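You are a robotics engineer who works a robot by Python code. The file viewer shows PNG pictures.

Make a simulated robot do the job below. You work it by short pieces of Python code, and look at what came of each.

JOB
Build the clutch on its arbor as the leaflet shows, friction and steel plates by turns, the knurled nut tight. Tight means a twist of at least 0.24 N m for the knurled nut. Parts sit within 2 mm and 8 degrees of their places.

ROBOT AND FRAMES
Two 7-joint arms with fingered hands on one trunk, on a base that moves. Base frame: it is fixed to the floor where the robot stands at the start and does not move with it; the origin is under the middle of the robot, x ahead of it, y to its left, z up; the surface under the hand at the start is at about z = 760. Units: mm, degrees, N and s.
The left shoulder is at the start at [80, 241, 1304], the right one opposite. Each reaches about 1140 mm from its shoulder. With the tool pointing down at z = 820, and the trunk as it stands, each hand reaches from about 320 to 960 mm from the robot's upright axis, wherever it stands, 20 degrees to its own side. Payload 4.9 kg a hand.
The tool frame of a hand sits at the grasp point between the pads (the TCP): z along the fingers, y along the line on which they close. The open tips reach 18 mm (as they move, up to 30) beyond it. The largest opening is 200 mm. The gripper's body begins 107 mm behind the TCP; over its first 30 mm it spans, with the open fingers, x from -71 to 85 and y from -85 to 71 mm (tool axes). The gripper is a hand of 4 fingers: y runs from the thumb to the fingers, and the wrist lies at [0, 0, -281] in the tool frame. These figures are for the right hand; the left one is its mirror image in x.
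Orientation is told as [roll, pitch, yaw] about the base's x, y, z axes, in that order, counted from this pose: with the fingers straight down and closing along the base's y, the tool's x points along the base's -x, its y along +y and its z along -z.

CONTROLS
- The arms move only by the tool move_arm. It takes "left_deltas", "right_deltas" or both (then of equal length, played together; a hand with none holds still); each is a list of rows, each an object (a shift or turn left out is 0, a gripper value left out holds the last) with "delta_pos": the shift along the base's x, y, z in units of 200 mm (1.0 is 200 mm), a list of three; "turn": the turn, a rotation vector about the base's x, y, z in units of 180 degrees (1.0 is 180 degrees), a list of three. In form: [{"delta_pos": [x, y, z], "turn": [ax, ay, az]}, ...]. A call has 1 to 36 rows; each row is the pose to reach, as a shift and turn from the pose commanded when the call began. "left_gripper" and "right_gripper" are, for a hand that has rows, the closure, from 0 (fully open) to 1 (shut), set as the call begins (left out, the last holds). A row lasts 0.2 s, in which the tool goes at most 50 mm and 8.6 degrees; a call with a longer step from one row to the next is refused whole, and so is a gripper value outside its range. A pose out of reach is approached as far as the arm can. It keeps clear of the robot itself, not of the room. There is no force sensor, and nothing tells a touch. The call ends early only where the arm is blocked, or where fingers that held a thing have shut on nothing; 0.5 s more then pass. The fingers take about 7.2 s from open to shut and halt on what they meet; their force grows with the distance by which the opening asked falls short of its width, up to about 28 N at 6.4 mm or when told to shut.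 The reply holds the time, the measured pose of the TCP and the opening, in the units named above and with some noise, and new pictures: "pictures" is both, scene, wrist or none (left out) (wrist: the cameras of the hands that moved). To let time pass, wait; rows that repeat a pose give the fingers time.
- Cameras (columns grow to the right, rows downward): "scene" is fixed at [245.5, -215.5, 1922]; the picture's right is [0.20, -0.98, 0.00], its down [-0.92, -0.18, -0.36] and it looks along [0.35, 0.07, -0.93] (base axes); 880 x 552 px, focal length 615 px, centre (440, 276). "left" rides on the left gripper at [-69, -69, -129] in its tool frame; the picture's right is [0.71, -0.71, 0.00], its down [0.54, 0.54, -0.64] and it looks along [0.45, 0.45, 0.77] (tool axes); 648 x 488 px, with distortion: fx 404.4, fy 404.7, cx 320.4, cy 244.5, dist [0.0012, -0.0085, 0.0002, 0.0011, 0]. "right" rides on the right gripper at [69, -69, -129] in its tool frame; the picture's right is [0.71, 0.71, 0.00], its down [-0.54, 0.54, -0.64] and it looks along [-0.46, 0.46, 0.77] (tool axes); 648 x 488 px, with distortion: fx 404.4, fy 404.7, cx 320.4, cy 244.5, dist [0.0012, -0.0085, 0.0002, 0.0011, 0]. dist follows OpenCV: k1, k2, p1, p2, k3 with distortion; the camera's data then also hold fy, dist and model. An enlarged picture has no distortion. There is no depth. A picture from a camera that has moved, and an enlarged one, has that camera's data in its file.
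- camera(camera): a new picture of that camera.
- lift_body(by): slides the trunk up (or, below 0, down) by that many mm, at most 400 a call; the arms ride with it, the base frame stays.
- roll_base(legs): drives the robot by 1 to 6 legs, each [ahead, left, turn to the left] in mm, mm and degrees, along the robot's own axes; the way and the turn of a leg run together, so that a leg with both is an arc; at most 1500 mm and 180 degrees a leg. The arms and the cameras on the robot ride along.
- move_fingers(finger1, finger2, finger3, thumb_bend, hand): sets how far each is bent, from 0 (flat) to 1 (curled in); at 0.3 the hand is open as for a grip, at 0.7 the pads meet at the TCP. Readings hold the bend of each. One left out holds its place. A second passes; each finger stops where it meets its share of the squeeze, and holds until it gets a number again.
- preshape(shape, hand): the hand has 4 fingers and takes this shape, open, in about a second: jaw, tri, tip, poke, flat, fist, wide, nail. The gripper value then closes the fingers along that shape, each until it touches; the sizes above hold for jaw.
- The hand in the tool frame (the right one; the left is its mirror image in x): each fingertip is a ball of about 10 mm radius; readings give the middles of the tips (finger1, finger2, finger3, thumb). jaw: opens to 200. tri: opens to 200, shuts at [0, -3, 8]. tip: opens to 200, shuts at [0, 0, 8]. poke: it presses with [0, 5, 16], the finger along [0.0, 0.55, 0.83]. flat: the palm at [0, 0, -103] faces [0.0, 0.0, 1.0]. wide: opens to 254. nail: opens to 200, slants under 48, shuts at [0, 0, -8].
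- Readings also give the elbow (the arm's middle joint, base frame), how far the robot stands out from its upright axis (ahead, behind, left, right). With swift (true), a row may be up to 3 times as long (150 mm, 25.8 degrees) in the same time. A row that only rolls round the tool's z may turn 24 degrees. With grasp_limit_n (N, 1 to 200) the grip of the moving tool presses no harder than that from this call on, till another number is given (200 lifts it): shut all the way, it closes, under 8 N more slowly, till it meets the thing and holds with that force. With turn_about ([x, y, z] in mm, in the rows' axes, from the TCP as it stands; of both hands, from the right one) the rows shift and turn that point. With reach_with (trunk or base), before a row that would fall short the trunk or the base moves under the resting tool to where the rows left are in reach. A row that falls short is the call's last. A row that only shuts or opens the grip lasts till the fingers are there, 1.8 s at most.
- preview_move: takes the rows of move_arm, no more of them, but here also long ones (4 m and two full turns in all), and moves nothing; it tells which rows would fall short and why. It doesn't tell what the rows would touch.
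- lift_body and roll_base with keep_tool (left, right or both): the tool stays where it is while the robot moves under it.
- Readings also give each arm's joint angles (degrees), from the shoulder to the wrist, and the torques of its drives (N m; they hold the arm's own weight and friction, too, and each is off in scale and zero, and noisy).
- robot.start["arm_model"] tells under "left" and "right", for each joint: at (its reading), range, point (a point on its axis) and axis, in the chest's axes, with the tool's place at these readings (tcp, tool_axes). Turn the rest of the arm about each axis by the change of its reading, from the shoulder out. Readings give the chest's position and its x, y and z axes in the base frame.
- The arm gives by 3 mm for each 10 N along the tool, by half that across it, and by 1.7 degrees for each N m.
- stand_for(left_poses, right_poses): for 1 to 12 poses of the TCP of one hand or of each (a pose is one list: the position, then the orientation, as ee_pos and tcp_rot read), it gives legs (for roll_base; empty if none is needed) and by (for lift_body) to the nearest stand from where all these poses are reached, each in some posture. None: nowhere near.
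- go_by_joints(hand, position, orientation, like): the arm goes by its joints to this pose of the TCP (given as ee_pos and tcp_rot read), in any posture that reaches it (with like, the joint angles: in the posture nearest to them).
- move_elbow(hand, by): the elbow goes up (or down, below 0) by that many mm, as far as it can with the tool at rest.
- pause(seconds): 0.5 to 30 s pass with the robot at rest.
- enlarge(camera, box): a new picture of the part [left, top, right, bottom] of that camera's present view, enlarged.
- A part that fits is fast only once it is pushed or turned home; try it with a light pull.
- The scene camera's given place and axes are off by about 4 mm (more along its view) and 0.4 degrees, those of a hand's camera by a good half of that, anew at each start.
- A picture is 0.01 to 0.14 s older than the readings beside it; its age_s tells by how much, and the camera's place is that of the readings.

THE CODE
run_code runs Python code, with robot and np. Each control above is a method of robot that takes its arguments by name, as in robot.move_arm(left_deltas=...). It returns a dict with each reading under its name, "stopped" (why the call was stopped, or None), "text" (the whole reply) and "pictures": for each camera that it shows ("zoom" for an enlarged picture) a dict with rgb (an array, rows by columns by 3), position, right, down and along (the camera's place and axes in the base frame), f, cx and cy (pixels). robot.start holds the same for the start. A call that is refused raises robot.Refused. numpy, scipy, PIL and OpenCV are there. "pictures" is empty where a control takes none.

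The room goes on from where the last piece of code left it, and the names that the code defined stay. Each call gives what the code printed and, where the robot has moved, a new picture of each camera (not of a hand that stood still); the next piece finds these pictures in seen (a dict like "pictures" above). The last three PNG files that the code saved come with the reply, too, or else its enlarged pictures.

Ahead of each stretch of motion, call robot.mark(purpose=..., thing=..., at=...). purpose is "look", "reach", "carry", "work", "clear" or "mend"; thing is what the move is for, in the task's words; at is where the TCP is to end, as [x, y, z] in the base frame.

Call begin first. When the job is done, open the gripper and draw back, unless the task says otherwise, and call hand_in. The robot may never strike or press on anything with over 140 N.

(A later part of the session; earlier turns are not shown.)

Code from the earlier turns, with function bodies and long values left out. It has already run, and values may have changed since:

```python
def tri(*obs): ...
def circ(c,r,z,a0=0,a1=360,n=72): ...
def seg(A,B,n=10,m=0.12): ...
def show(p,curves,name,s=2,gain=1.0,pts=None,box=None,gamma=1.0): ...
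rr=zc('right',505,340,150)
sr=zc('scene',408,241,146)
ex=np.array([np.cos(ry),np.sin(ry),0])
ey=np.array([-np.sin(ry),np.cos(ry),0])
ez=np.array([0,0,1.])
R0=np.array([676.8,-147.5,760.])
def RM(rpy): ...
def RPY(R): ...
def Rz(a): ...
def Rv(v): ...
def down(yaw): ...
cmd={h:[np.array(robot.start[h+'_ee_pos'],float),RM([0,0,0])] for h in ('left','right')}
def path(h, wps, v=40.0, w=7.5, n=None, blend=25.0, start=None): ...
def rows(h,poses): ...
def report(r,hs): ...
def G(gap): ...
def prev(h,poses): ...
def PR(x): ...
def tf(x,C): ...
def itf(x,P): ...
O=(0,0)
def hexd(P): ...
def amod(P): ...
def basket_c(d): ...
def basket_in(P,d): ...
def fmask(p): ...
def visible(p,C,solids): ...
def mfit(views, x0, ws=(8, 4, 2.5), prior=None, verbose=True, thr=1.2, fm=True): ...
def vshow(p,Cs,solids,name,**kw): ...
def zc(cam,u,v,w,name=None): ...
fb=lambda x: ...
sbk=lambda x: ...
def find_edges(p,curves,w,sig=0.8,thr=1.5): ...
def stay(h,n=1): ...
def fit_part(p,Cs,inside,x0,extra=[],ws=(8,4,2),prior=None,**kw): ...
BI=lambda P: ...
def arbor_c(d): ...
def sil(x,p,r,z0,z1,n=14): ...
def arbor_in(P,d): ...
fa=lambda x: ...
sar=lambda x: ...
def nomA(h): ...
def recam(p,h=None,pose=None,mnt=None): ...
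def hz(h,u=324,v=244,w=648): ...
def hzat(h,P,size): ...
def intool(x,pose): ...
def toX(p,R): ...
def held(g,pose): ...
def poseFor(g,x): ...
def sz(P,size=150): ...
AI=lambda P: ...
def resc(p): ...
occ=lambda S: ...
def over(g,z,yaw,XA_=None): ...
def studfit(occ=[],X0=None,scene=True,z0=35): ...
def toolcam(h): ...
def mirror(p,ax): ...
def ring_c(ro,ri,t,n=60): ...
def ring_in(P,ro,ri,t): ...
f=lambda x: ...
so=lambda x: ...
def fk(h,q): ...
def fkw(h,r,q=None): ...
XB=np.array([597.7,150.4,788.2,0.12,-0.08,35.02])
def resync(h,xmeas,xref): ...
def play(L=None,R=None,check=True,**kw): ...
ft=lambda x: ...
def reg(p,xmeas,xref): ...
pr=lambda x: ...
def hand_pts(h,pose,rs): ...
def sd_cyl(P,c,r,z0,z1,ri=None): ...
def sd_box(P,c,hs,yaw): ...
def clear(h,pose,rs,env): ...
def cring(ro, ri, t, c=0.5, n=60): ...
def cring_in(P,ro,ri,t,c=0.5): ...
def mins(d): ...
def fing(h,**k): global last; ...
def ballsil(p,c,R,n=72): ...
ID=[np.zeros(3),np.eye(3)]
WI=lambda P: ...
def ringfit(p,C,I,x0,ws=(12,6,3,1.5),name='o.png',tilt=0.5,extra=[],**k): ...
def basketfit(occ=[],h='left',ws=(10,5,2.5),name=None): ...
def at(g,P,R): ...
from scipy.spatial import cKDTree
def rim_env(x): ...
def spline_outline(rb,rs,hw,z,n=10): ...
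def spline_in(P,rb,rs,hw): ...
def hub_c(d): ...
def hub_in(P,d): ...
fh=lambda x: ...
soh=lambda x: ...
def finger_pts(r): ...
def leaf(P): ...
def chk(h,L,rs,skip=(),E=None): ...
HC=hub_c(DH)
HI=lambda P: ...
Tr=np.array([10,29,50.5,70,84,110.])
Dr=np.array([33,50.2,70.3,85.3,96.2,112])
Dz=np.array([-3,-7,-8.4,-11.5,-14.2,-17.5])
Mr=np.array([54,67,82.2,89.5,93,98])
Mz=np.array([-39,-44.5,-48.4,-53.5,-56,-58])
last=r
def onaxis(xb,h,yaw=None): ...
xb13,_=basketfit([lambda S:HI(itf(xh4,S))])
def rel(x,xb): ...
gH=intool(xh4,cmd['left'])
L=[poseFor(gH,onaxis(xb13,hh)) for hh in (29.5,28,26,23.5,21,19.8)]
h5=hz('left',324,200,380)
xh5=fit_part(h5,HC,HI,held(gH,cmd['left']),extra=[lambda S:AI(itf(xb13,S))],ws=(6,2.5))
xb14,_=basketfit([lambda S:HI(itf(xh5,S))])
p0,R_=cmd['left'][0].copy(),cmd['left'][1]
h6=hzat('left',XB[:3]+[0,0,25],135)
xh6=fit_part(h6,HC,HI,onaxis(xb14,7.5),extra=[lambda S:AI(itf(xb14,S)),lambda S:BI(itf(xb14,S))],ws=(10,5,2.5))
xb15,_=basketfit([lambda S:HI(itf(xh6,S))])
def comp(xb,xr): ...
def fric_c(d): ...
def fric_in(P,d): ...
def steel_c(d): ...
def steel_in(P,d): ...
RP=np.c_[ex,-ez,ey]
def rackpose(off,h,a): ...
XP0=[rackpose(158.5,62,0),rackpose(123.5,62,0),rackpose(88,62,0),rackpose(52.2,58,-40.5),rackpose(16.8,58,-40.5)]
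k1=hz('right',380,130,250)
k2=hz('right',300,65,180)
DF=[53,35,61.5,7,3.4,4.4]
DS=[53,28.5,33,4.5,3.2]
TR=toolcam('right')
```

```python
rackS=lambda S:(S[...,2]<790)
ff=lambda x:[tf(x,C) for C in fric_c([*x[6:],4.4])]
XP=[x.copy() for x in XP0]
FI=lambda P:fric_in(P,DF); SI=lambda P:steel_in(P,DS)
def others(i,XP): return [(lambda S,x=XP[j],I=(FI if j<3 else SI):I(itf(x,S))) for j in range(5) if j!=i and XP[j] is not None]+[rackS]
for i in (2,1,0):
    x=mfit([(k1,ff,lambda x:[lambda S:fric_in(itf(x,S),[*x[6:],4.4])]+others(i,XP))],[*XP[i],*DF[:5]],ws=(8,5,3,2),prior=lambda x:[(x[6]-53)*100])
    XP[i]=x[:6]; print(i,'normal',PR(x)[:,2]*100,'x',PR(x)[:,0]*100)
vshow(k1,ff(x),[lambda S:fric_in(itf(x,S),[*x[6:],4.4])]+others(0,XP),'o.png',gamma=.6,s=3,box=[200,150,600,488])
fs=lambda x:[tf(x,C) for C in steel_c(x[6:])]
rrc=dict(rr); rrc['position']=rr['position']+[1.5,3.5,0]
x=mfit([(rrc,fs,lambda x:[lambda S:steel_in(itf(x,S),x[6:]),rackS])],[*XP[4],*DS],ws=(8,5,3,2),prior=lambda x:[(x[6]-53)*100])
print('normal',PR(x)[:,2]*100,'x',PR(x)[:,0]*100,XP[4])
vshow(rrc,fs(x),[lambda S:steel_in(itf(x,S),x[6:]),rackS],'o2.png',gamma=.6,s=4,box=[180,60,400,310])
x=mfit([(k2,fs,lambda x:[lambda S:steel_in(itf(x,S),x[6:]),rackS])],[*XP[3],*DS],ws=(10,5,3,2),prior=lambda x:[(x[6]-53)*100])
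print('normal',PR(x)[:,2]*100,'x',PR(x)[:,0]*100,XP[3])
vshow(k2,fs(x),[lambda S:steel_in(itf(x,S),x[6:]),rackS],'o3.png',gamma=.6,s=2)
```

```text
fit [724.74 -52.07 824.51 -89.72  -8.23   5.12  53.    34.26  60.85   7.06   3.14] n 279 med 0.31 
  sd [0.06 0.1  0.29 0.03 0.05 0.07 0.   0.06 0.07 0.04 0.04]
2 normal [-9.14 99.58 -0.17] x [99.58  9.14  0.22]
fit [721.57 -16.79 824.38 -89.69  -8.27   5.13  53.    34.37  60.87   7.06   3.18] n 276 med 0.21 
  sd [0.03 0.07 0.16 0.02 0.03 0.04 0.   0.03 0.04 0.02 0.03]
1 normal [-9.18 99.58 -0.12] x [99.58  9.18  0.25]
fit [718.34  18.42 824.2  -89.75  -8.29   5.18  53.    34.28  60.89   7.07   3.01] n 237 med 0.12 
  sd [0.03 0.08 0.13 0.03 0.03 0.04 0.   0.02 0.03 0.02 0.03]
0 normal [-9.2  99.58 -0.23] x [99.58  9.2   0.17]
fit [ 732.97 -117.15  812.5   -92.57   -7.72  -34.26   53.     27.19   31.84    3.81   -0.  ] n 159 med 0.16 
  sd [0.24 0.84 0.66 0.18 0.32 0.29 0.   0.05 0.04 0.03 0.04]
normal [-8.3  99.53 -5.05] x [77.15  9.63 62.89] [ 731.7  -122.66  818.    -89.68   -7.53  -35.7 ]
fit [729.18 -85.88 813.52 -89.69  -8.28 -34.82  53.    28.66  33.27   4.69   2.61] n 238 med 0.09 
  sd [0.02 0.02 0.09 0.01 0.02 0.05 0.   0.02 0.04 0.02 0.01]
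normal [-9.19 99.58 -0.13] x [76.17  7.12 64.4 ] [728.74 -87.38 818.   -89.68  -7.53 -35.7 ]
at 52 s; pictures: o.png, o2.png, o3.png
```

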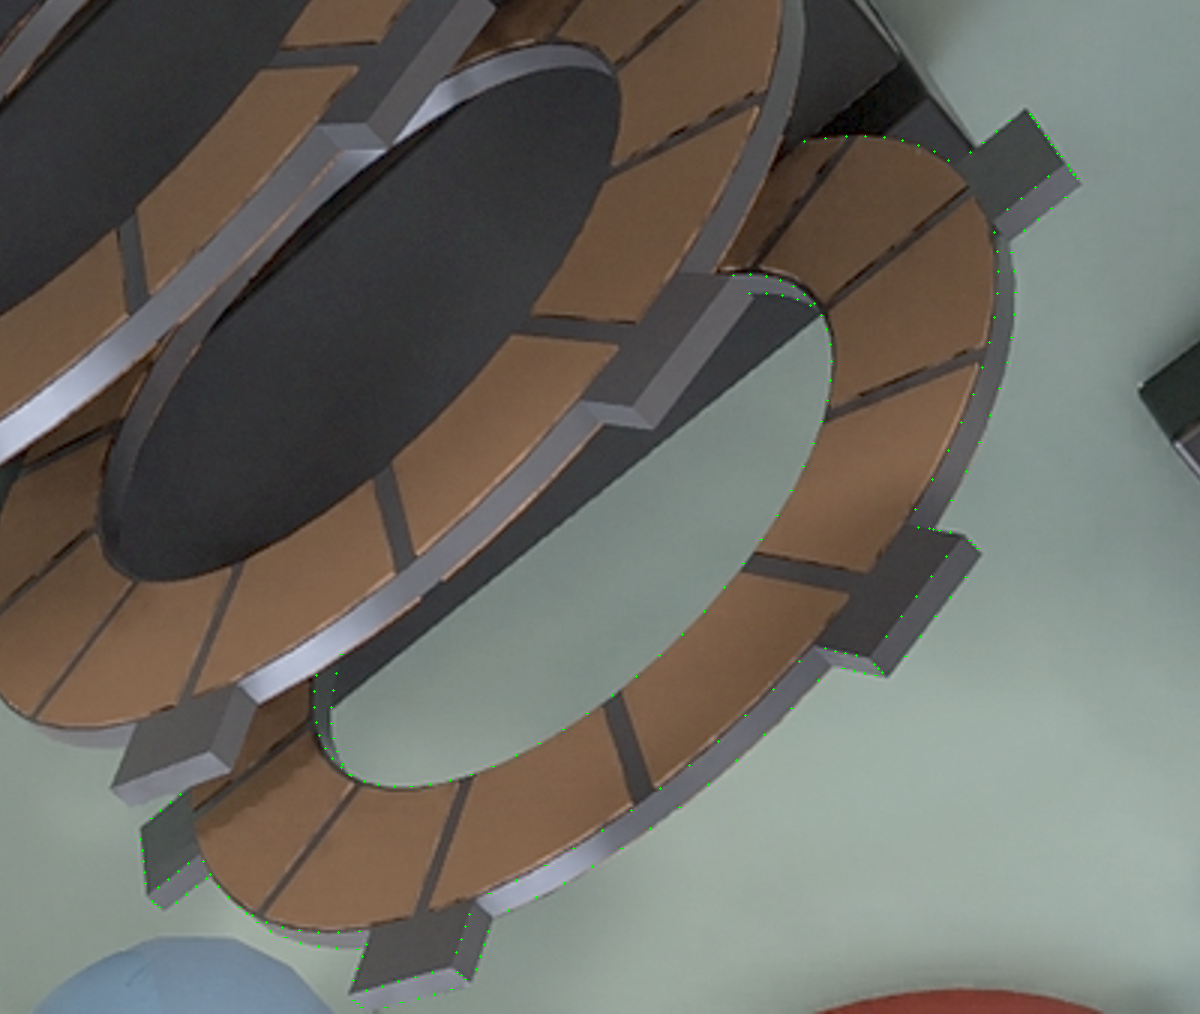

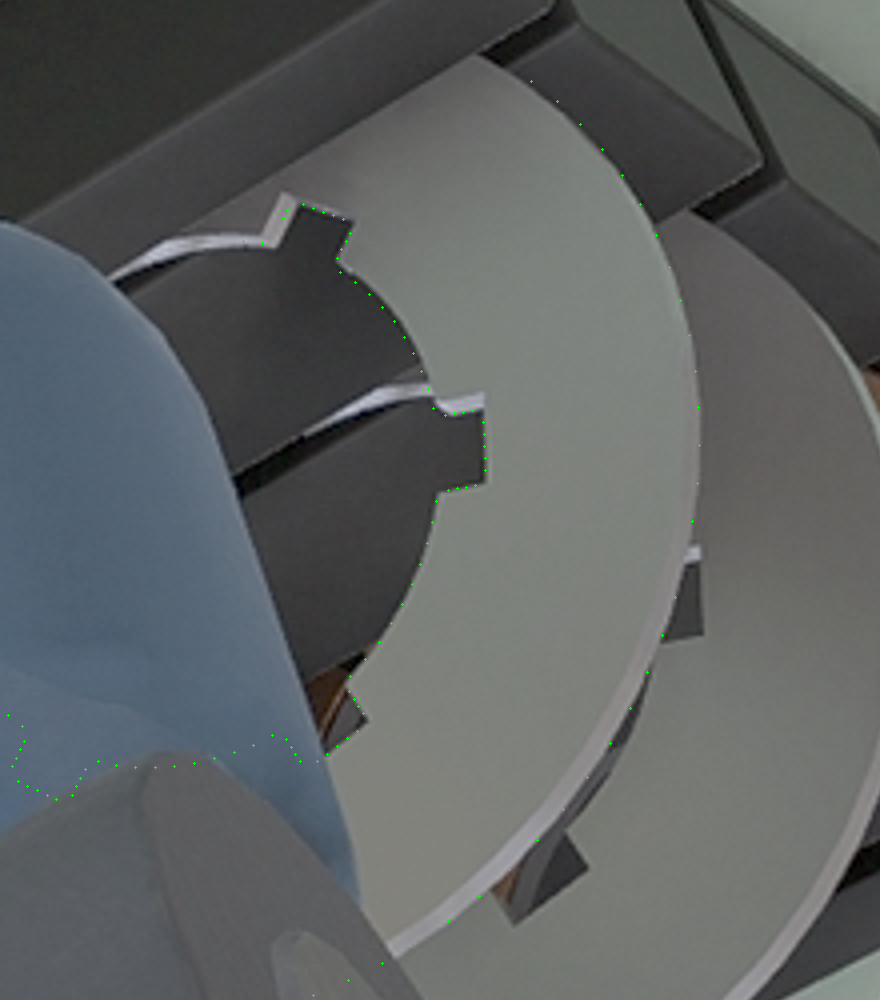

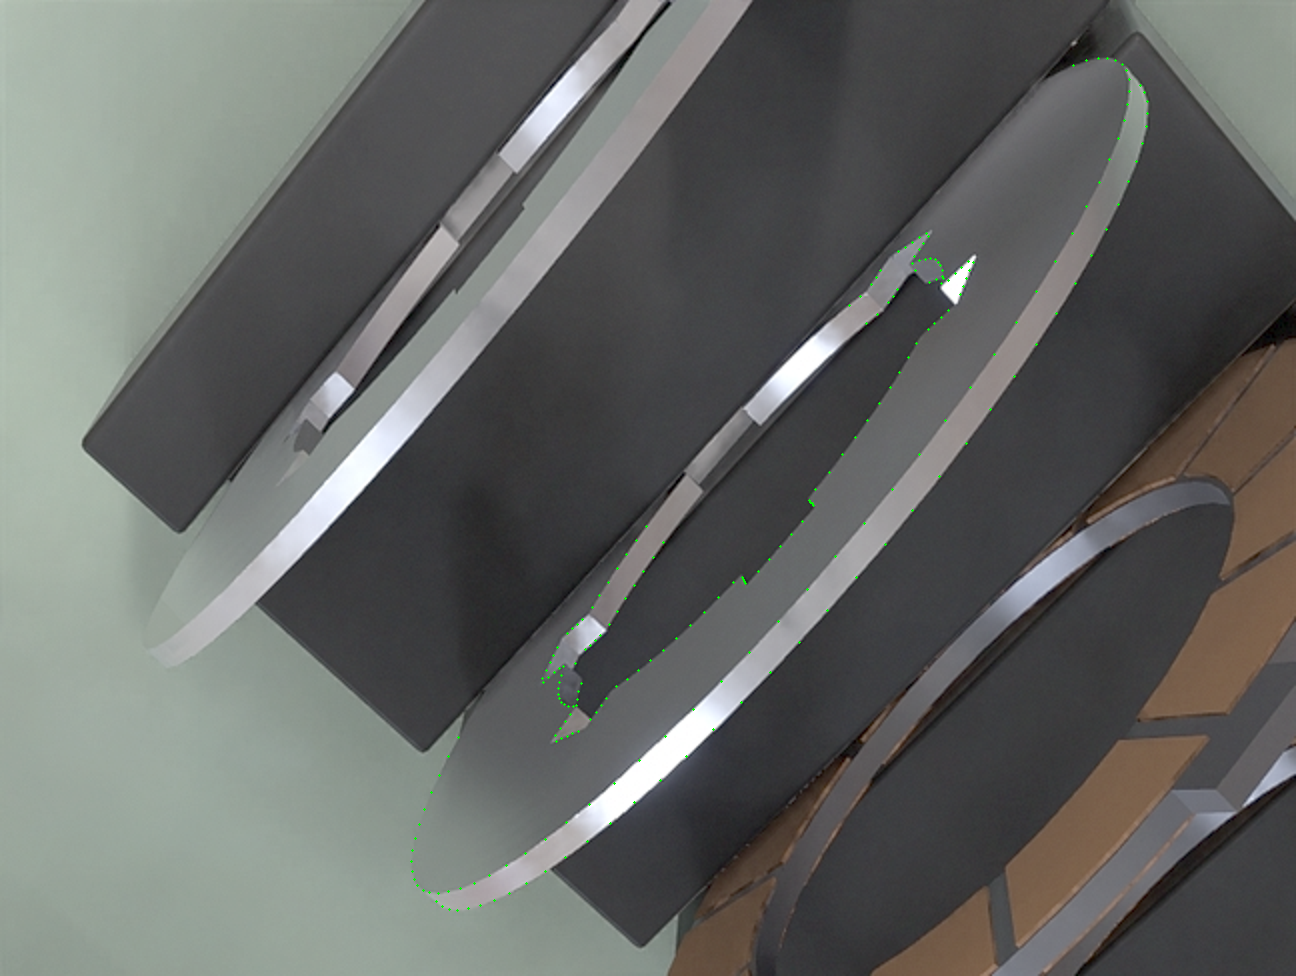

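```python
DF=[54,35,62.03,7.2,3.2,4.0]; DS=[53,28.65,33.25,4.68,2.6]
FC=fric_c(DF); STC=steel_c(DS)
cam=k1['position']
for i in (2,1,0):
    XP[i][:3]=cam+(XP[i][:3]-cam)*54/53; XP[i]=fit_part(k1,FC,FI,XP[i],extra=others(i,XP),ws=(3,2))
XP[3]=fit_part(k2,STC,SI,[729.18,-85.88,813.52,-89.69,-8.28,-34.82],extra=[rackS],ws=(3,2))
XP[4]=fit_part(k2,STC,SI,XP[3]+[3.3,-35.85,0,0,0,0],extra=[rackS],ws=(5,3,2))
ry=np.radians(5.2); ex=np.array([np.cos(ry),np.sin(ry),0]); ey=np.array([-np.sin(ry),np.cos(ry),0])
def finger_pts(r,tip=False):
    B=np.array([48,-112.])
    if r>120: T=np.array([r,-12.]);D=B+(T-B)*.82;M=B+(T-B)*.51
    elif tip: T=np.array([r,9.]);D=np.array([29+(r-12)*.85,-10.5-(r-12)*.16]);M=np.array([58+(r-12)*.64,-40-(r-12)*.3])
    else: T=np.array([r,9.5]);D=np.array([np.interp(r,Tr,Dr),np.interp(r,Tr,Dz)]);M=np.array([np.interp(r,Tr,Mr),np.interp(r,Tr,Mz)])
    S=[]
    for A_,B_,r0,r1 in ((T,D,10.5,12.5),(D,M,11,12),(M,B,13,15)):
        for t in np.linspace(0,1,10): S.append([*(A_*(1-t)+B_*t),0,r0*(1-t)+r1*t])
    for J,R_,w in ((D,11,10.5),(M,13,12)):
        for a in np.radians(np.arange(0,360,30)):
            for s in (-1,0,1): S.append([J[0]+(R_-1)*np.cos(a),J[1]+(R_-1)*np.sin(a),s*(w-1),1])
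    return np.array(S)
def hand_pts(h,pose,rs):
    s=-1 if h=='left' else 1; out=[]
    for d,r in zip(([s,0],[0,1],[-s,0],[0,-1]),rs):
        F=finger_pts(r,h=='right'); d=np.array([*d,0.]); l=np.cross([0,0,1],d)
        out.append(np.c_[(F[:,:1]*d+F[:,2:3]*l+F[:,1:2]*ez)@pose[1].T+pose[0],F[:,3]])
    B=np.array([[0,0,-140,40],[s*72,-72,-135,22],[s*50,-50,-160,14],[0,0,-200,45],[0,0,-281,55]]+[[a*35,b*35,-135,34] for a in (-1,1) for b in (-1,1)],float)
    out.append(np.c_[B[:,:3]@pose[1].T+pose[0],B[:,3]])
    return out
g_=np.stack(np.meshgrid(np.arange(-63,63.1,1),np.arange(-63,63.1,1),[-1.2,1.2]),-1).reshape(-1,3)
FPC=g_[FI(g_)]*[1,1,1.6]; SPC=g_[SI(g_)]*[1,1,1.1]
def plate_env(i,x):
    T=cKDTree(tf(x,FPC if i<3 else SPC)); return lambda P:T.query(P[:,:3])[0]
def h2h(pl,rl,pr_,rr_):
    A=np.vstack(hand_pts('left',pl,rl));B=np.vstack(hand_pts('right',pr_,rr_))
    return round(float((np.linalg.norm(A[:,None,:3]-B[None,:,:3],axis=2)-A[:,None,3]-B[None,:,3]).min()),1)
def pinchpose(x,tilt,rad=44.5,off=0):
    R=Rv(-ex*tilt)@down(5.2); return np.array(x[:3])+ez*rad+ey*off-R@[0,0,9],R
for t in (0,6,10,14):
    for gp in (12,16):
        r_=10+gp/2; print(t,gp,clear('right',pinchpose(XP[0],t),[146,r_,146,r_],{'own':plate_env(0,XP[0]),'nb':plate_env(1,XP[1]),'leaf':leaf}))
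PH=np.array([680,90,965.])  # plate centre at the hand-over
def lefthold(P,psi,back=0,zt=9): 
    R=Rz(5.2)@Rv([-90,0,0])@down(psi); return np.array(P)-R@[0,0,zt+back],R
rp=pinchpose(PH,0)
for psi in (-30,-60,-120,-150,-40,-130):
    print(psi,[h2h(lefthold(PH,psi,b),[82]*4,rp,[146,g,146,g]) for b,g in ((0,12),(20,12),(50,12),(0,20))],h2h(lefthold(PH,psi),[72]*4,rp,[146,20,146,20]))
    prev('left',[(cmd['left'][0]+[0,0,60],cmd['left'][1]),lefthold(PH,psi,90),lefthold(PH,psi)])
prev('right',[pinchpose(XP[0],10,80),pinchpose(XP[0],10),pinchpose(XP[0],0,100),rp])
```

```text
fit [725.93 -50.04 818.57 -89.7   -8.23   5.09] n 249 med 0.37 
  sd [0.04 0.07 0.22 0.05 0.06 0.08]
fit [722.64 -14.19 818.61 -89.69  -8.26   5.11] n 260 med 0.19 
  sd [0.02 0.04 0.09 0.02 0.03 0.04]
fit [719.37  21.79 818.32 -89.73  -8.31   5.19] n 233 med 0.16 
  sd [0.02 0.05 0.09 0.03 0.03 0.04]
fit [729.17 -85.9  813.57 -89.7   -8.28 -34.82] n 237 med 0.09 
  sd [0.02 0.02 0.08 0.01 0.02 0.04]
fit [ 732.31 -121.8   813.83  -89.7    -8.28  -34.62] n 168 med 0.1 
  sd [0.15 0.05 0.41 0.01 0.02 0.13]
0 12 {'own': [75.8, 3.5, 75.8, 3.7, 98.7], 'nb': [79.3, 39.7, 79.4, -3.3, 97.5], 'leaf': [231.6, 156.3, 22.0, 156.3, 139.3]}
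0 16 {'own': [75.8, 5.5, 75.8, 5.7, 98.7], 'nb': [79.3, 41.7, 79.4, -4.6, 97.5], 'leaf': [231.6, 156.3, 22.0, 156.3, 139.3]}
6 12 {'own': [75.6, 3.4, 75.7, 3.6, 98.6], 'nb': [81.9, 39.6, 81.9, -0.4, 101.2], 'leaf': [231.4, 155.9, 22.0, 156.8, 138.1]}
6 16 {'own': [75.6, 5.4, 75.7, 5.6, 98.6], 'nb': [81.9, 41.6, 81.9, -1.5, 101.2], 'leaf': [231.4, 155.8, 22.0, 156.9, 138.1]}
10 12 {'own': [75.6, 3.3, 75.6, 3.4, 98.5], 'nb': [83.6, 39.4, 83.6, 1.5, 103.6], 'leaf': [231.1, 155.6, 21.9, 157.1, 137.0]}
10 16 {'own': [75.6, 5.2, 75.6, 5.4, 98.5], 'nb': [83.6, 41.4, 83.6, 0.3, 103.6], 'leaf': [231.1, 155.5, 21.9, 157.2, 137.0]}
14 12 {'own': [75.5, 3.0, 75.5, 3.2, 98.6], 'nb': [85.3, 39.2, 85.3, 3.3, 106.2], 'leaf': [230.6, 155.3, 21.9, 157.4, 135.8]}
14 16 {'own': [75.5, 5.0, 75.5, 5.1, 98.6], 'nb': [85.3, 41.1, 85.3, 2.0, 106.2], 'leaf': [230.6, 155.1, 21.9, 157.5, 135.8]}
-30 [19.1, 19.7, 20.2, 19.6] 19.3
every row is in reach
left fingertips at the last pose, as now bent (base frame): [[716.0, 97.0, 988.0], [701.0, 95.0, 927.0], [640.0, 90.0, 944.0], [656.0, 91.0, 1004.0]]
-60 [19.1, 19.7, 20.2, 19.6] 19.3
every row is in reach
left fingertips at the last pose, as now bent (base frame): [[700.0, 95.0, 1004.0], [717.0, 97.0, 944.0], [656.0, 91.0, 928.0], [640.0, 90.0, 988.0]]
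-120 [19.1, 19.7, 20.2, 19.6] 19.3
every row is in reach
left fingertips at the last pose, as now bent (base frame): [[656.0, 91.0, 1004.0], [717.0, 97.0, 989.0], [700.0, 95.0, 928.0], [640.0, 90.0, 944.0]]
-150 [19.1, 19.7, 20.2, 19.6] 19.3
every row is in reach
left fingertips at the last pose, as now bent (base frame): [[640.0, 90.0, 988.0], [700.0, 95.0, 1005.0], [716.0, 97.0, 944.0], [656.0, 91.0, 928.0]]
-40 [32.4, 30.5, 33.0, 32.4] 30.3
every row is in reach
left fingertips at the last pose, as now bent (base frame): [[712.0, 96.0, 995.0], [707.0, 96.0, 932.0], [645.0, 90.0, 938.0], [650.0, 91.0, 1000.0]]
-130 [32.4, 30.5, 33.0, 32.4] 30.3
every row is in reach
left fingertips at the last pose, as now bent (base frame): [[650.0, 91.0, 1000.0], [712.0, 96.0, 995.0], [706.0, 96.0, 933.0], [645.0, 90.0, 938.0]]
right hand would fall short: row 4 (row 4: the arm would meet the other arm; short by 13.0 mm and 0.0 degrees; the last pose is in reach with the trunk moved by -50.0 mm; with reach_with the robot looks for a place from which the rows are in reach)
right fingertips at the last pose, as now bent (base frame): [[531.0, 80.0, 1034.0], [675.0, 114.0, 1013.0], [822.0, 106.0, 1034.0], [679.0, 71.0, 1013.0]]
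at 52 s; pictures: scene
```

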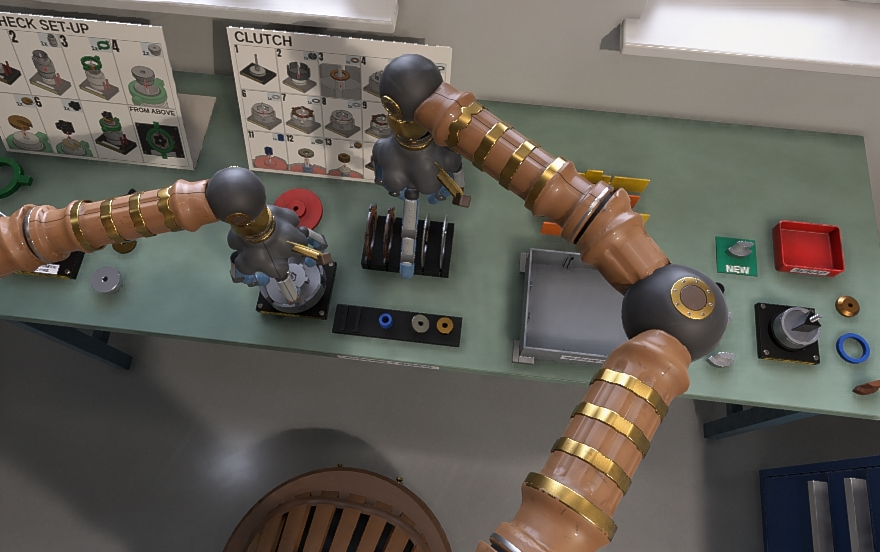

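```python
def prev2(L,R):
    n=max(len(L),len(R)); L=L+[L[-1]]*(n-len(L)); R=R+[R[-1]]*(n-len(R))
    print(robot.preview_move(left_deltas=rows('left',L),right_deltas=rows('right',R))['text'])
def chk2(L,R,rl,rr_):
    n=max(len(L),len(R)); L=L+[L[-1]]*(n-len(L)); R=R+[R[-1]]*(n-len(R))
    m=min(h2h(a,rl,b,rr_) for a,b in zip(L,R)); print('hand to hand',m); return m
PH=np.array([680,100,965.])
up=(cmd['left'][0]+[0,0,60],cmd['left'][1])
prev2([up,lefthold(PH,-30,45),lefthold(PH,-30,45),lefthold(PH,-30,45),lefthold(PH,-30,45),lefthold(PH,-30)],[tuple(cmd['right']),pinchpose(XP[0],12,80),pinchpose(XP[0],12),pinchpose(XP[0],0,100),pinchpose(PH,0),pinchpose(PH,0)])
L=path('left',[(cmd['left'][0]+[0,0,50],None),lefthold(PH,-30,60)],v=30,w=7.8,blend=18)
Rr=path('right',[pinchpose(XP[0],12,110),pinchpose(XP[0],12,72)],v=25,n=9)
Rr=stay('right',len(L)-7)+Rr
a=chk('left',L,[82]*4); b=chk('right',Rr,[146,22,146,22],skip=['rack']); c=chk2(L,Rr,[82]*4,[146,22,146,22])
print(h2h(L[-1],[82]*4,pinchpose(XP[0],12),[146,16,146,16]))
```

```text
every row is in reach
left fingertips at the last pose, as now bent (base frame): [[716.0, 107.0, 988.0], [701.0, 105.0, 927.0], [640.0, 100.0, 944.0], [656.0, 101.0, 1004.0]]
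right fingertips at the last pose, as now bent (base frame): [[531.0, 90.0, 1034.0], [675.0, 124.0, 1013.0], [822.0, 116.0, 1034.0], [679.0, 81.0, 1013.0]]
clear {'basket': 36.2, 'stud': 22.6, 'rack': 28.3}
clear {'leaf': 29.6}
hand to hand 34.4
33.0
at 52 s; pictures: scene
```

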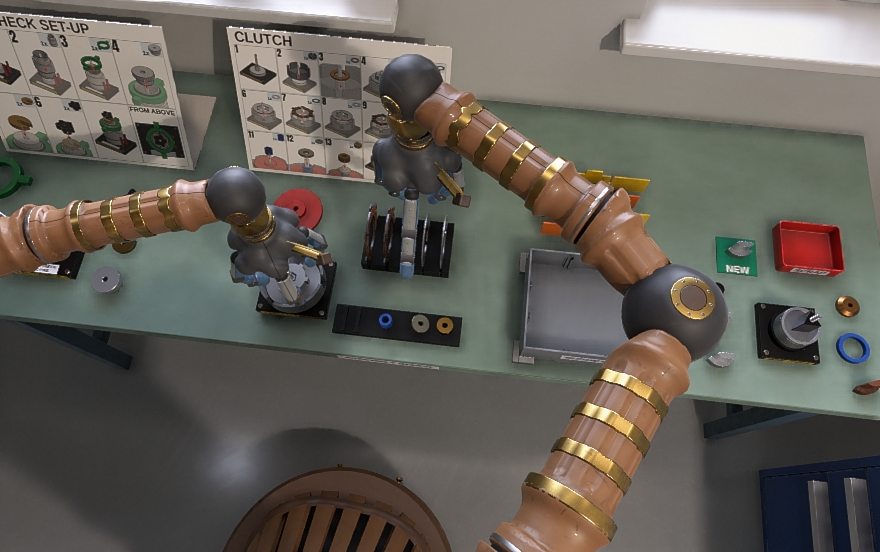

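```python
robot.mark(purpose='reach',thing='first friction plate',at=[float(a) for a in pinchpose(XP[0],12)[0]])
r=play(L=L,R=Rr,lg=G(144),rg=G(13),grasp_limit_n=14)
def platefit(h,i,x0,extra=[],ws=(10,6,3,2),name=None,size=135):
    C,I=(FC,FI) if i<3 else (STC,SI)
    q=hzat(h,x0[:3],size); x=fit_part(q,C,I,x0,extra=extra,ws=ws)
    if name: vshow(q,[tf(x,c) for c in C],[lambda S:I(itf(x,S))]+extra,name,gamma=.7,s=1.5)
    return x,q
xp,q=platefit('right',0,XP[0],others(0,XP),name='o.png')
fz=recam(hz('right',324,205,200),'right',ID)
show(fz,[ballsil(fz,t,10) for t in last['right_fingertips']],'o2.png',s=1.5,gamma=.8)
```

```text
left cmd [673.75 168.72 965.  ] [-90.  -30.    5.2] | read [670.9, 171.7, 966.7] [-90.0, -30.1, 5.3] gap 141.6 bend [0.41, 0.41, 0.41, 0.42]
   tips [[-81.0, -0.2, 7.6], [0.6, 81.2, 7.8], [81.8, 0.4, 8.6], [0.3, -80.9, 8.2]] 
   q [65.0, 34.4, -68.6, 86.2, 120.5, -79.7, 68.5] tq [-1.7, 20.98, 7.79, 12.64, 1.93, 0.3, 0.08]
right cmd [719.2   23.65 899.13] [-12.    0.    5.2] | read [716.4, 27.0, 901.7] [-12.1, 0.0, 5.2] gap 12.7 bend [0.0, 0.67, 0.0, 0.67]
   tips [[145.8, 0.0, -13.0], [-0.2, 15.4, 7.7], [-146.1, 0.2, -12.7], [0.0, -16.3, 7.9]] 
   q [10.8, 83.4, -97.8, 79.4, -100.6, 91.9, 154.6] tq [0.36, 44.14, 18.73, -1.55, 0.4, 0.5, 0.44]
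t 56.3 stopped None
fit [720.    20.6  818.98 -89.67  -8.02   4.8 ] n 197 med 0.38 
  sd [0.06 0.05 0.16 0.05 0.06 0.11]
at 56 s; pictures: scene, right, left, o.png, o2.png
```

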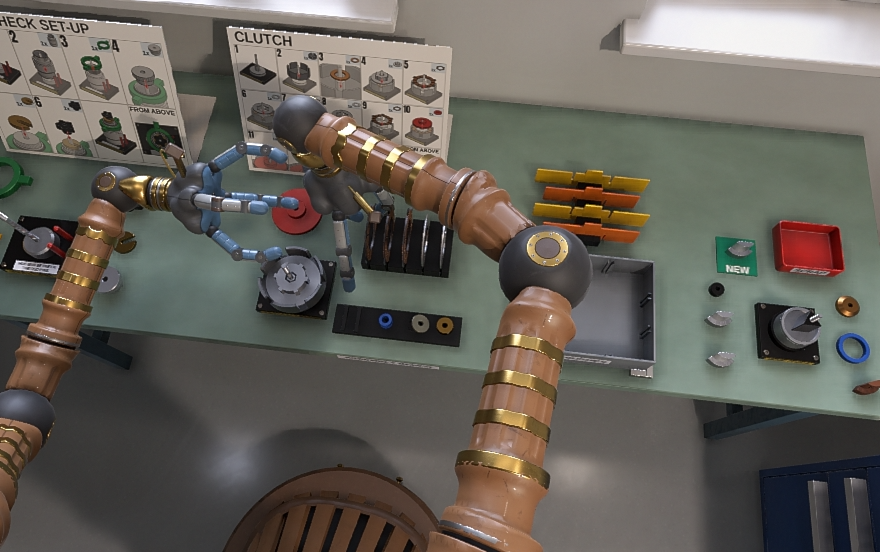

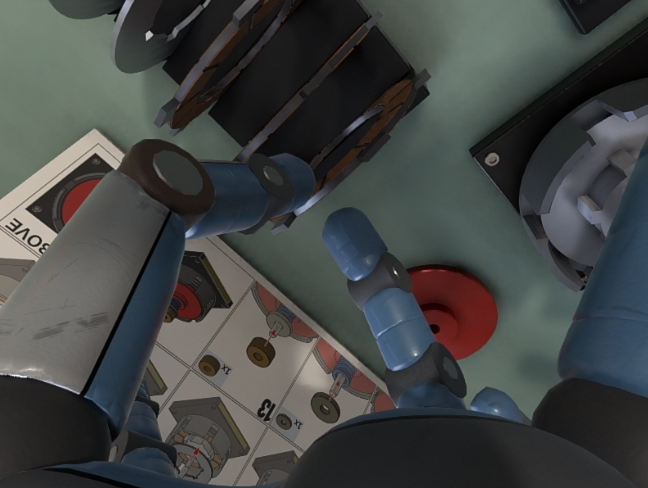

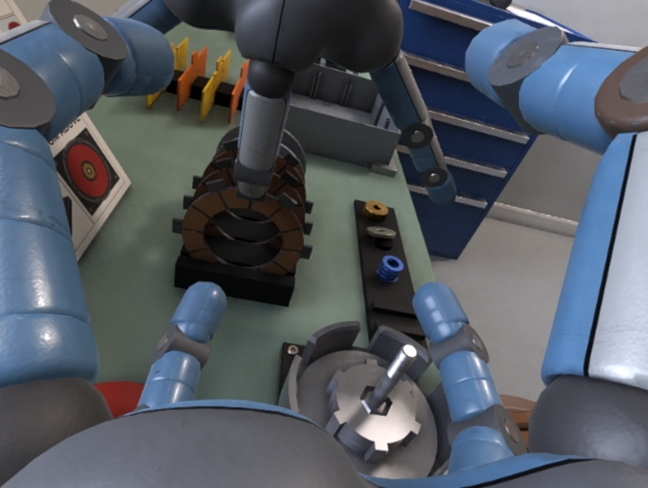

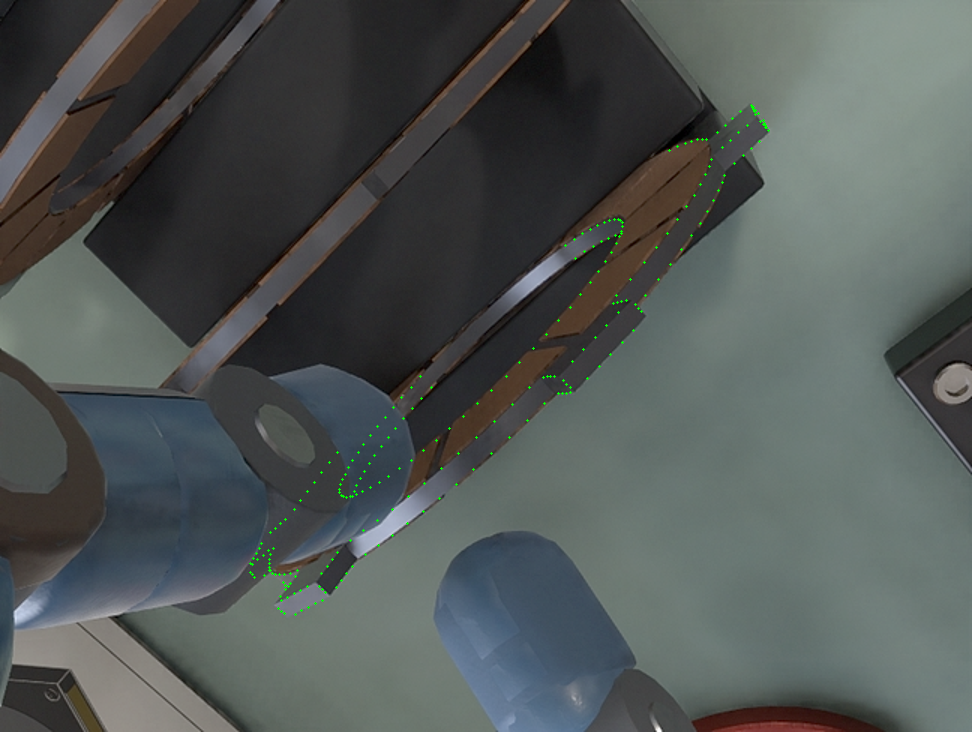

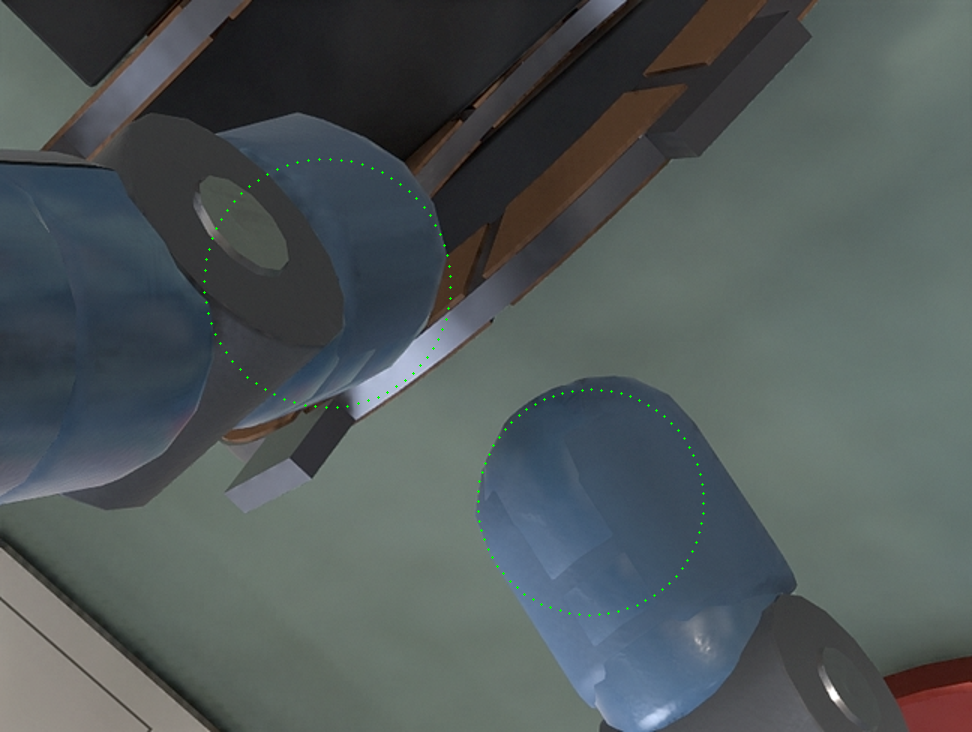

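```python
r=play(R=path('right',[pinchpose(xp,12,58,0.6),pinchpose(xp,12,45,0.6)],v=9,blend=3),quiet=True)
r=play(R=stay('right'),rg=1.0)
xp1,q=platefit('right',0,xp,others(0,XP),name='o.png')
xl1,q=platefit('left',0,xp,[rackS],name='o2.png')
```

```text
right cmd [719.77  23.06 872.78] [-12.    0.    5.2] | read [716.8, 26.4, 874.9] [-12.0, 0.0, 5.2] gap 0.5 bend [0.14, 0.7, 0.14, 0.7]
   tips [[133.8, -0.3, -3.0], [-0.3, 8.1, 7.4], [-133.4, 0.1, -2.8], [0.4, -9.0, 8.5]] 
   q [10.4, 81.7, -99.0, 78.1, -101.9, 90.2, 154.3] tq [0.17, 43.58, 18.63, -1.7, 0.27, 0.57, 0.62]
t 58.9 stopped None
fit [719.83  19.75 819.91 -89.86  -7.96   4.72] n 191 med 0.46 
  sd [0.07 0.05 0.15 0.06 0.08 0.11]
fit [719.26  20.85 820.71 -89.48  -8.01   5.1 ] n 252 med 0.16 
  sd [0.01 0.06 0.05 0.04 0.04 0.02]
at 59 s; pictures: scene, right, o.png, o2.png
```

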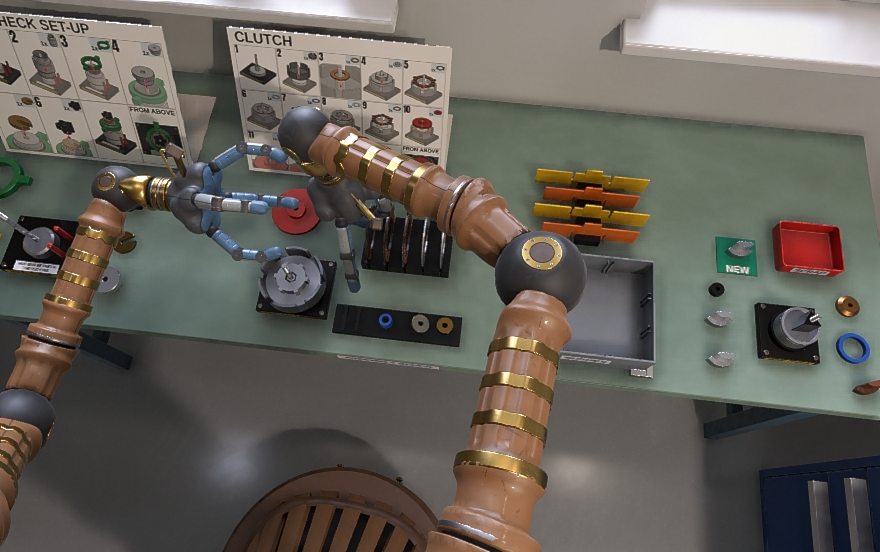

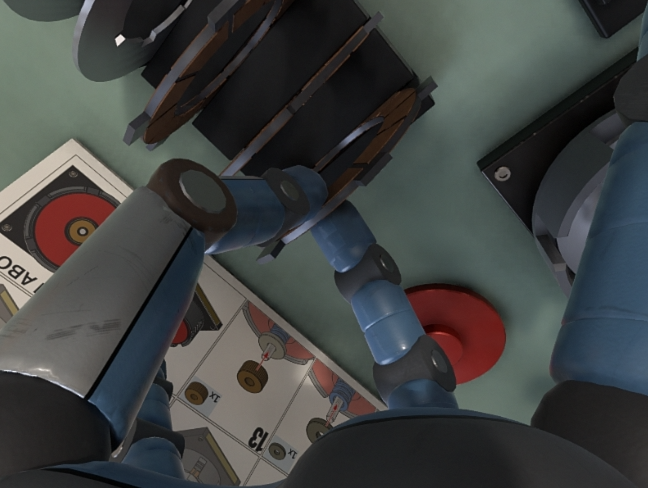

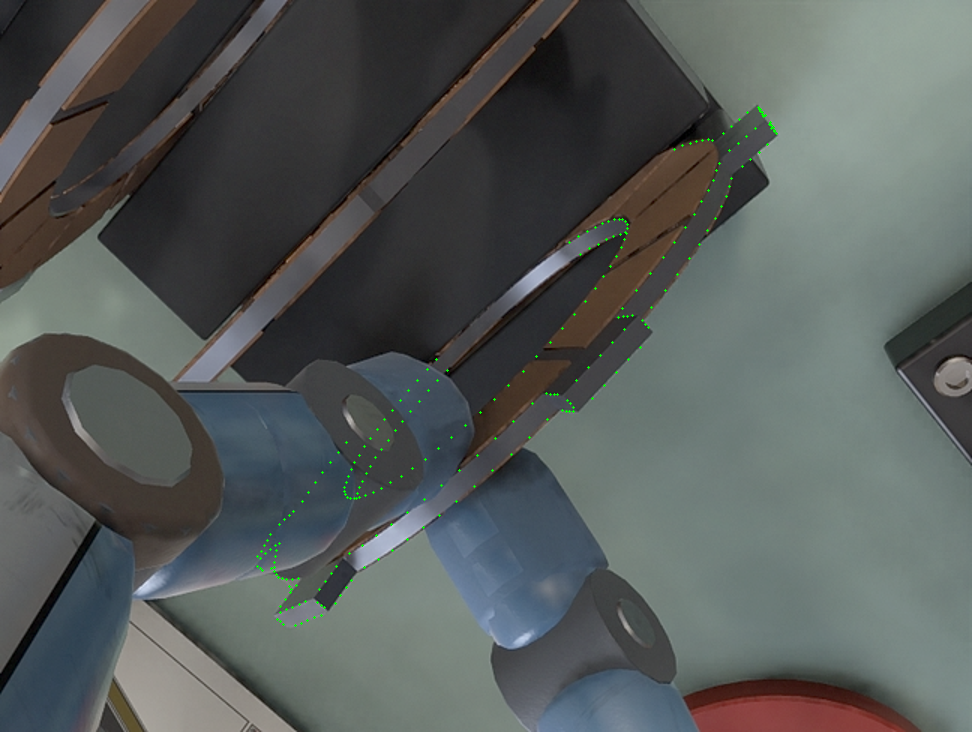

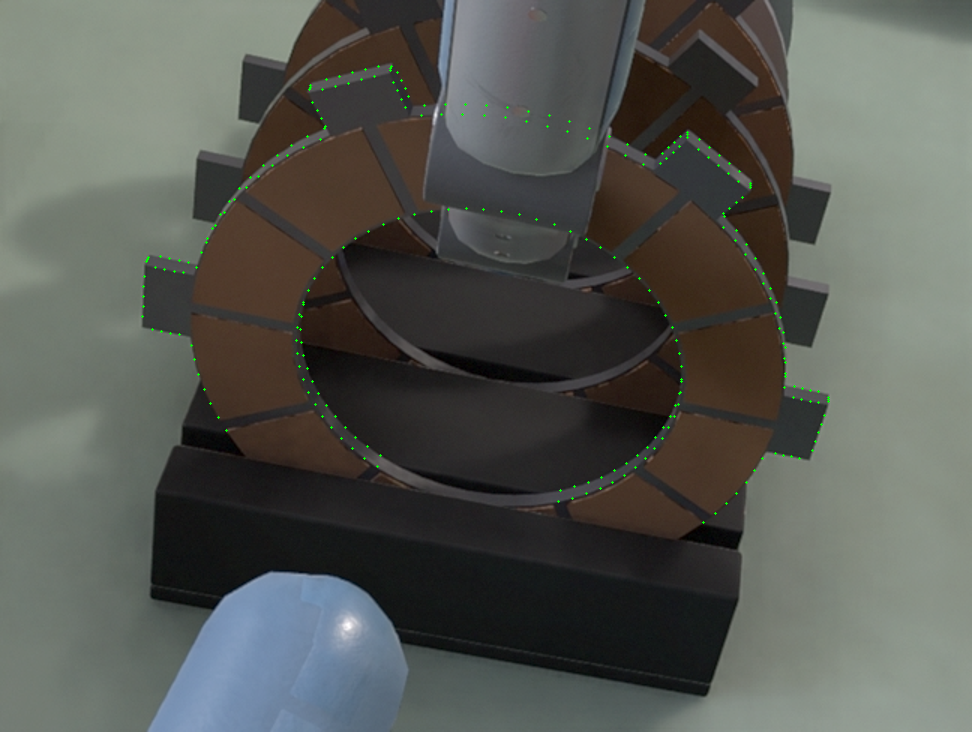

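```python
robot.mark(purpose='carry',thing='first friction plate',at=[680,100,1019])
gR=intool(xp1,cmd['right']); p0=cmd['right'][0].copy()
r=play(R=[(p0+[0,0,d],cmd['right'][1]) for d in (3,11,22,36,55,72,80)])
xp2,q=platefit('right',0,held(gR,cmd['right']),name='o.png',ws=(20,12,6,3,2))
xl2,q=platefit('left',0,xp2,name='o2.png',ws=(16,10,5,3,2))
print(PR(xp2)[:,2],PR(xl2)[:,2])
```

```text
right cmd [719.77  23.06 952.78] [-12.    0.    5.2] | read [715.7, 26.0, 955.8] [-12.1, 0.0, 5.2] gap 0.6 bend [0.26, 0.7, 0.26, 0.7]
   tips [[114.3, 0.2, 6.3], [-0.3, 8.1, 7.4], [-114.8, -0.3, 5.9], [-0.5, -8.3, 7.0]] 
   q [11.5, 86.4, -94.6, 81.2, -98.2, 95.7, 154.9] tq [-0.74, 43.51, 19.09, -2.66, 0.31, 0.56, 0.48]
t 60.8 stopped None
fit [722.45  19.89 897.09 -92.65  -7.5    2.79] n 143 med 0.61 
  sd [0.09 0.09 0.26 0.08 0.17 0.19]
fit [723.62   6.47 891.61 -82.36   0.08  -1.88] n 122 med 0.77 
  sd [0.12 0.67 0.34 0.5  0.83 0.45]
[-0.08  1.   -0.05] [0.   0.99 0.13]
at 61 s; pictures: scene, right, o.png, o2.png
```

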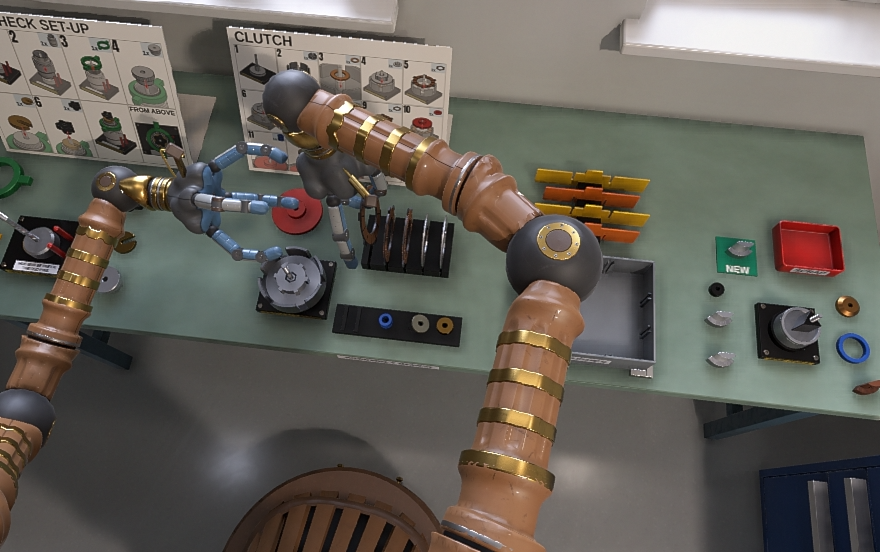

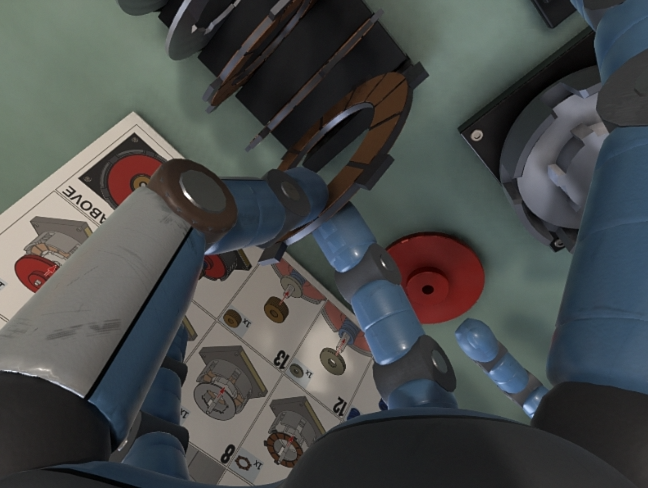

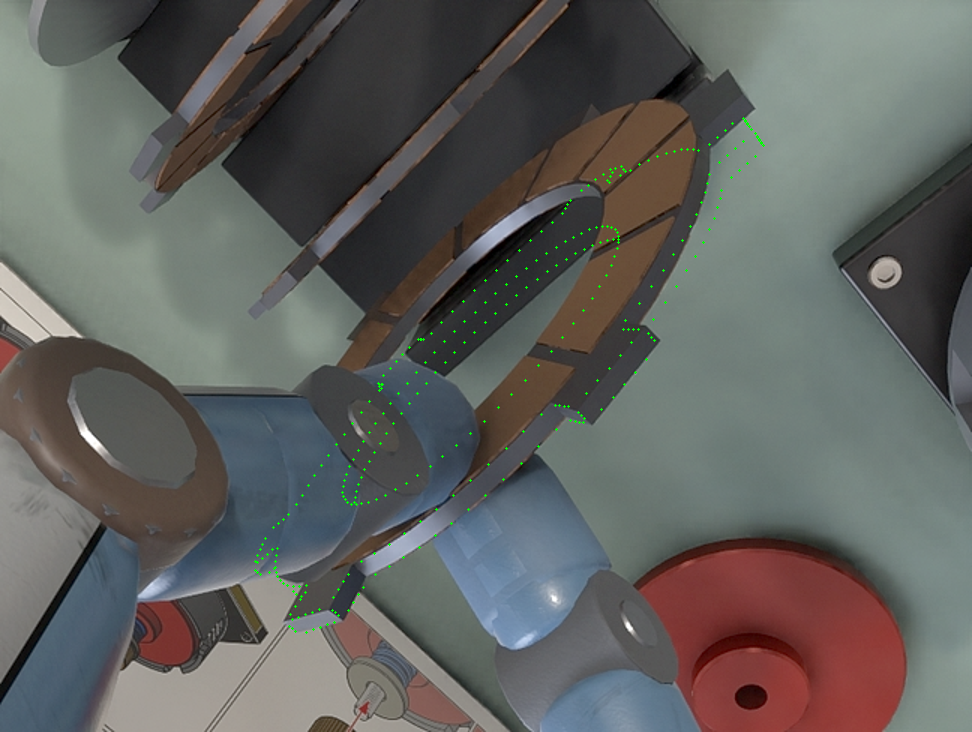

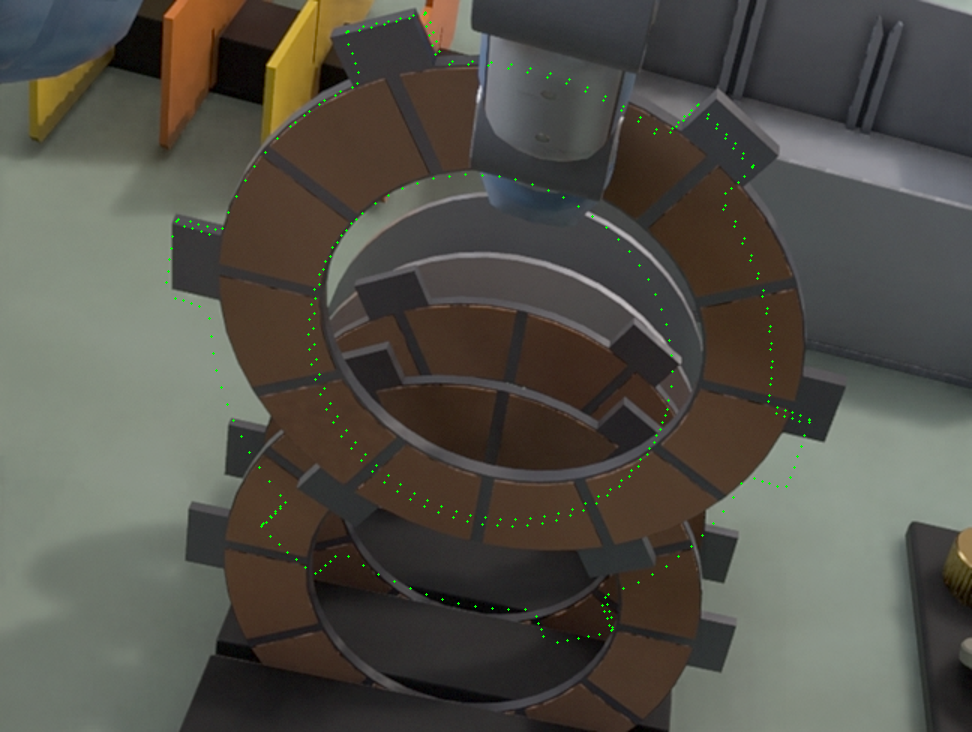

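```python
def aligned(g,tilt):
    Q=Rv([tilt,0,0]); c=np.array([0,0,9.]); return c+Q@(g[0]-c),Q@g[1]
for s_ in (12,-12):
    g2=aligned(gR,s_); print(s_,g2[0],g2[1][:,2])
g2=aligned(gR,12) if abs(aligned(gR,12)[1][2,2])<0.1 else aligned(gR,-12)
xp2,q=platefit('right',0,held(g2,cmd['right']),ws=(12,6,3,2))
xl2,q=platefit('left',0,xp2,ws=(12,6,3,2))
gR=intool(xp2,cmd['right']); print(gR[0],gR[1][:,2],gR[1][:,0])
RP=np.c_[ex,-ez,ey]
XHO=toX(PH,RP)
tg=poseFor(gR,XHO); print(tg[0],RPY(tg[1]))
Rr=path('right',[(tg[0]-ey*45+ex*12-ez*15,Rv(-ex*4)@tg[1]),tg],v=25,blend=15)
assert chk2(stay('left'),Rr,[82]*4,[114,12,114,12])>10 and abs(RPY(tg[1])[0])<6
r=play(R=Rr)
xp3,q=platefit('right',0,held(gR,cmd['right']),name='o.png',ws=(8,4,2))
xl3,q=platefit('left',0,xp3,name='o2.png',ws=(12,6,3,2))
```

```text
12 [ 0.24 -1.43 53.07] [-0.  1.  0.]
-12 [ 0.24 16.62 49.84] [-0.    0.92 -0.4 ]
fit [720.43  12.59 900.49 -99.45  -8.77   4.8 ] n 250 med 0.32 
  sd [0.03 0.03 0.1  0.03 0.06 0.06]
fit [719.29  13.48 901.88 -99.06  -8.84   5.07] n 331 med 0.15 
  sd [0.01 0.05 0.03 0.03 0.04 0.03]
[ 0.3   0.62 53.33] [-0.    1.   -0.04] [-1. -0. -0.]
[ 680.36  101.44 1018.31] [-2.16  0.21  5.36]
hand to hand 20.0
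right cmd [ 680.36  101.44 1018.31] [-2.16  0.21  5.36] | read [677.9, 104.7, 1021.1] [-2.3, 0.4, 5.3] gap 0.6 bend [0.26, 0.7, 0.26, 0.7]
   tips [[114.3, 0.2, 6.3], [-0.3, 8.1, 7.4], [-114.8, -0.3, 5.9], [-0.5, -8.3, 7.0]] 
   q [9.5, 88.1, -87.5, 84.9, -92.7, 94.5, 160.1] tq [-0.12, 40.78, 19.96, -1.37, 0.54, 0.17, 0.46]
t 62.6 stopped None
fit [680.11  99.63 964.97 -90.09  -8.12   5.09] n 258 med 0.33 
  sd [0.03 0.05 0.11 0.03 0.06 0.06]
fit [679.4  100.35 967.15 -89.78  -8.04   5.54] n 265 med 0.21 
  sd [0.01 0.05 0.02 0.05 0.07 0.04]
at 63 s; pictures: scene, right, o.png, o2.png
```

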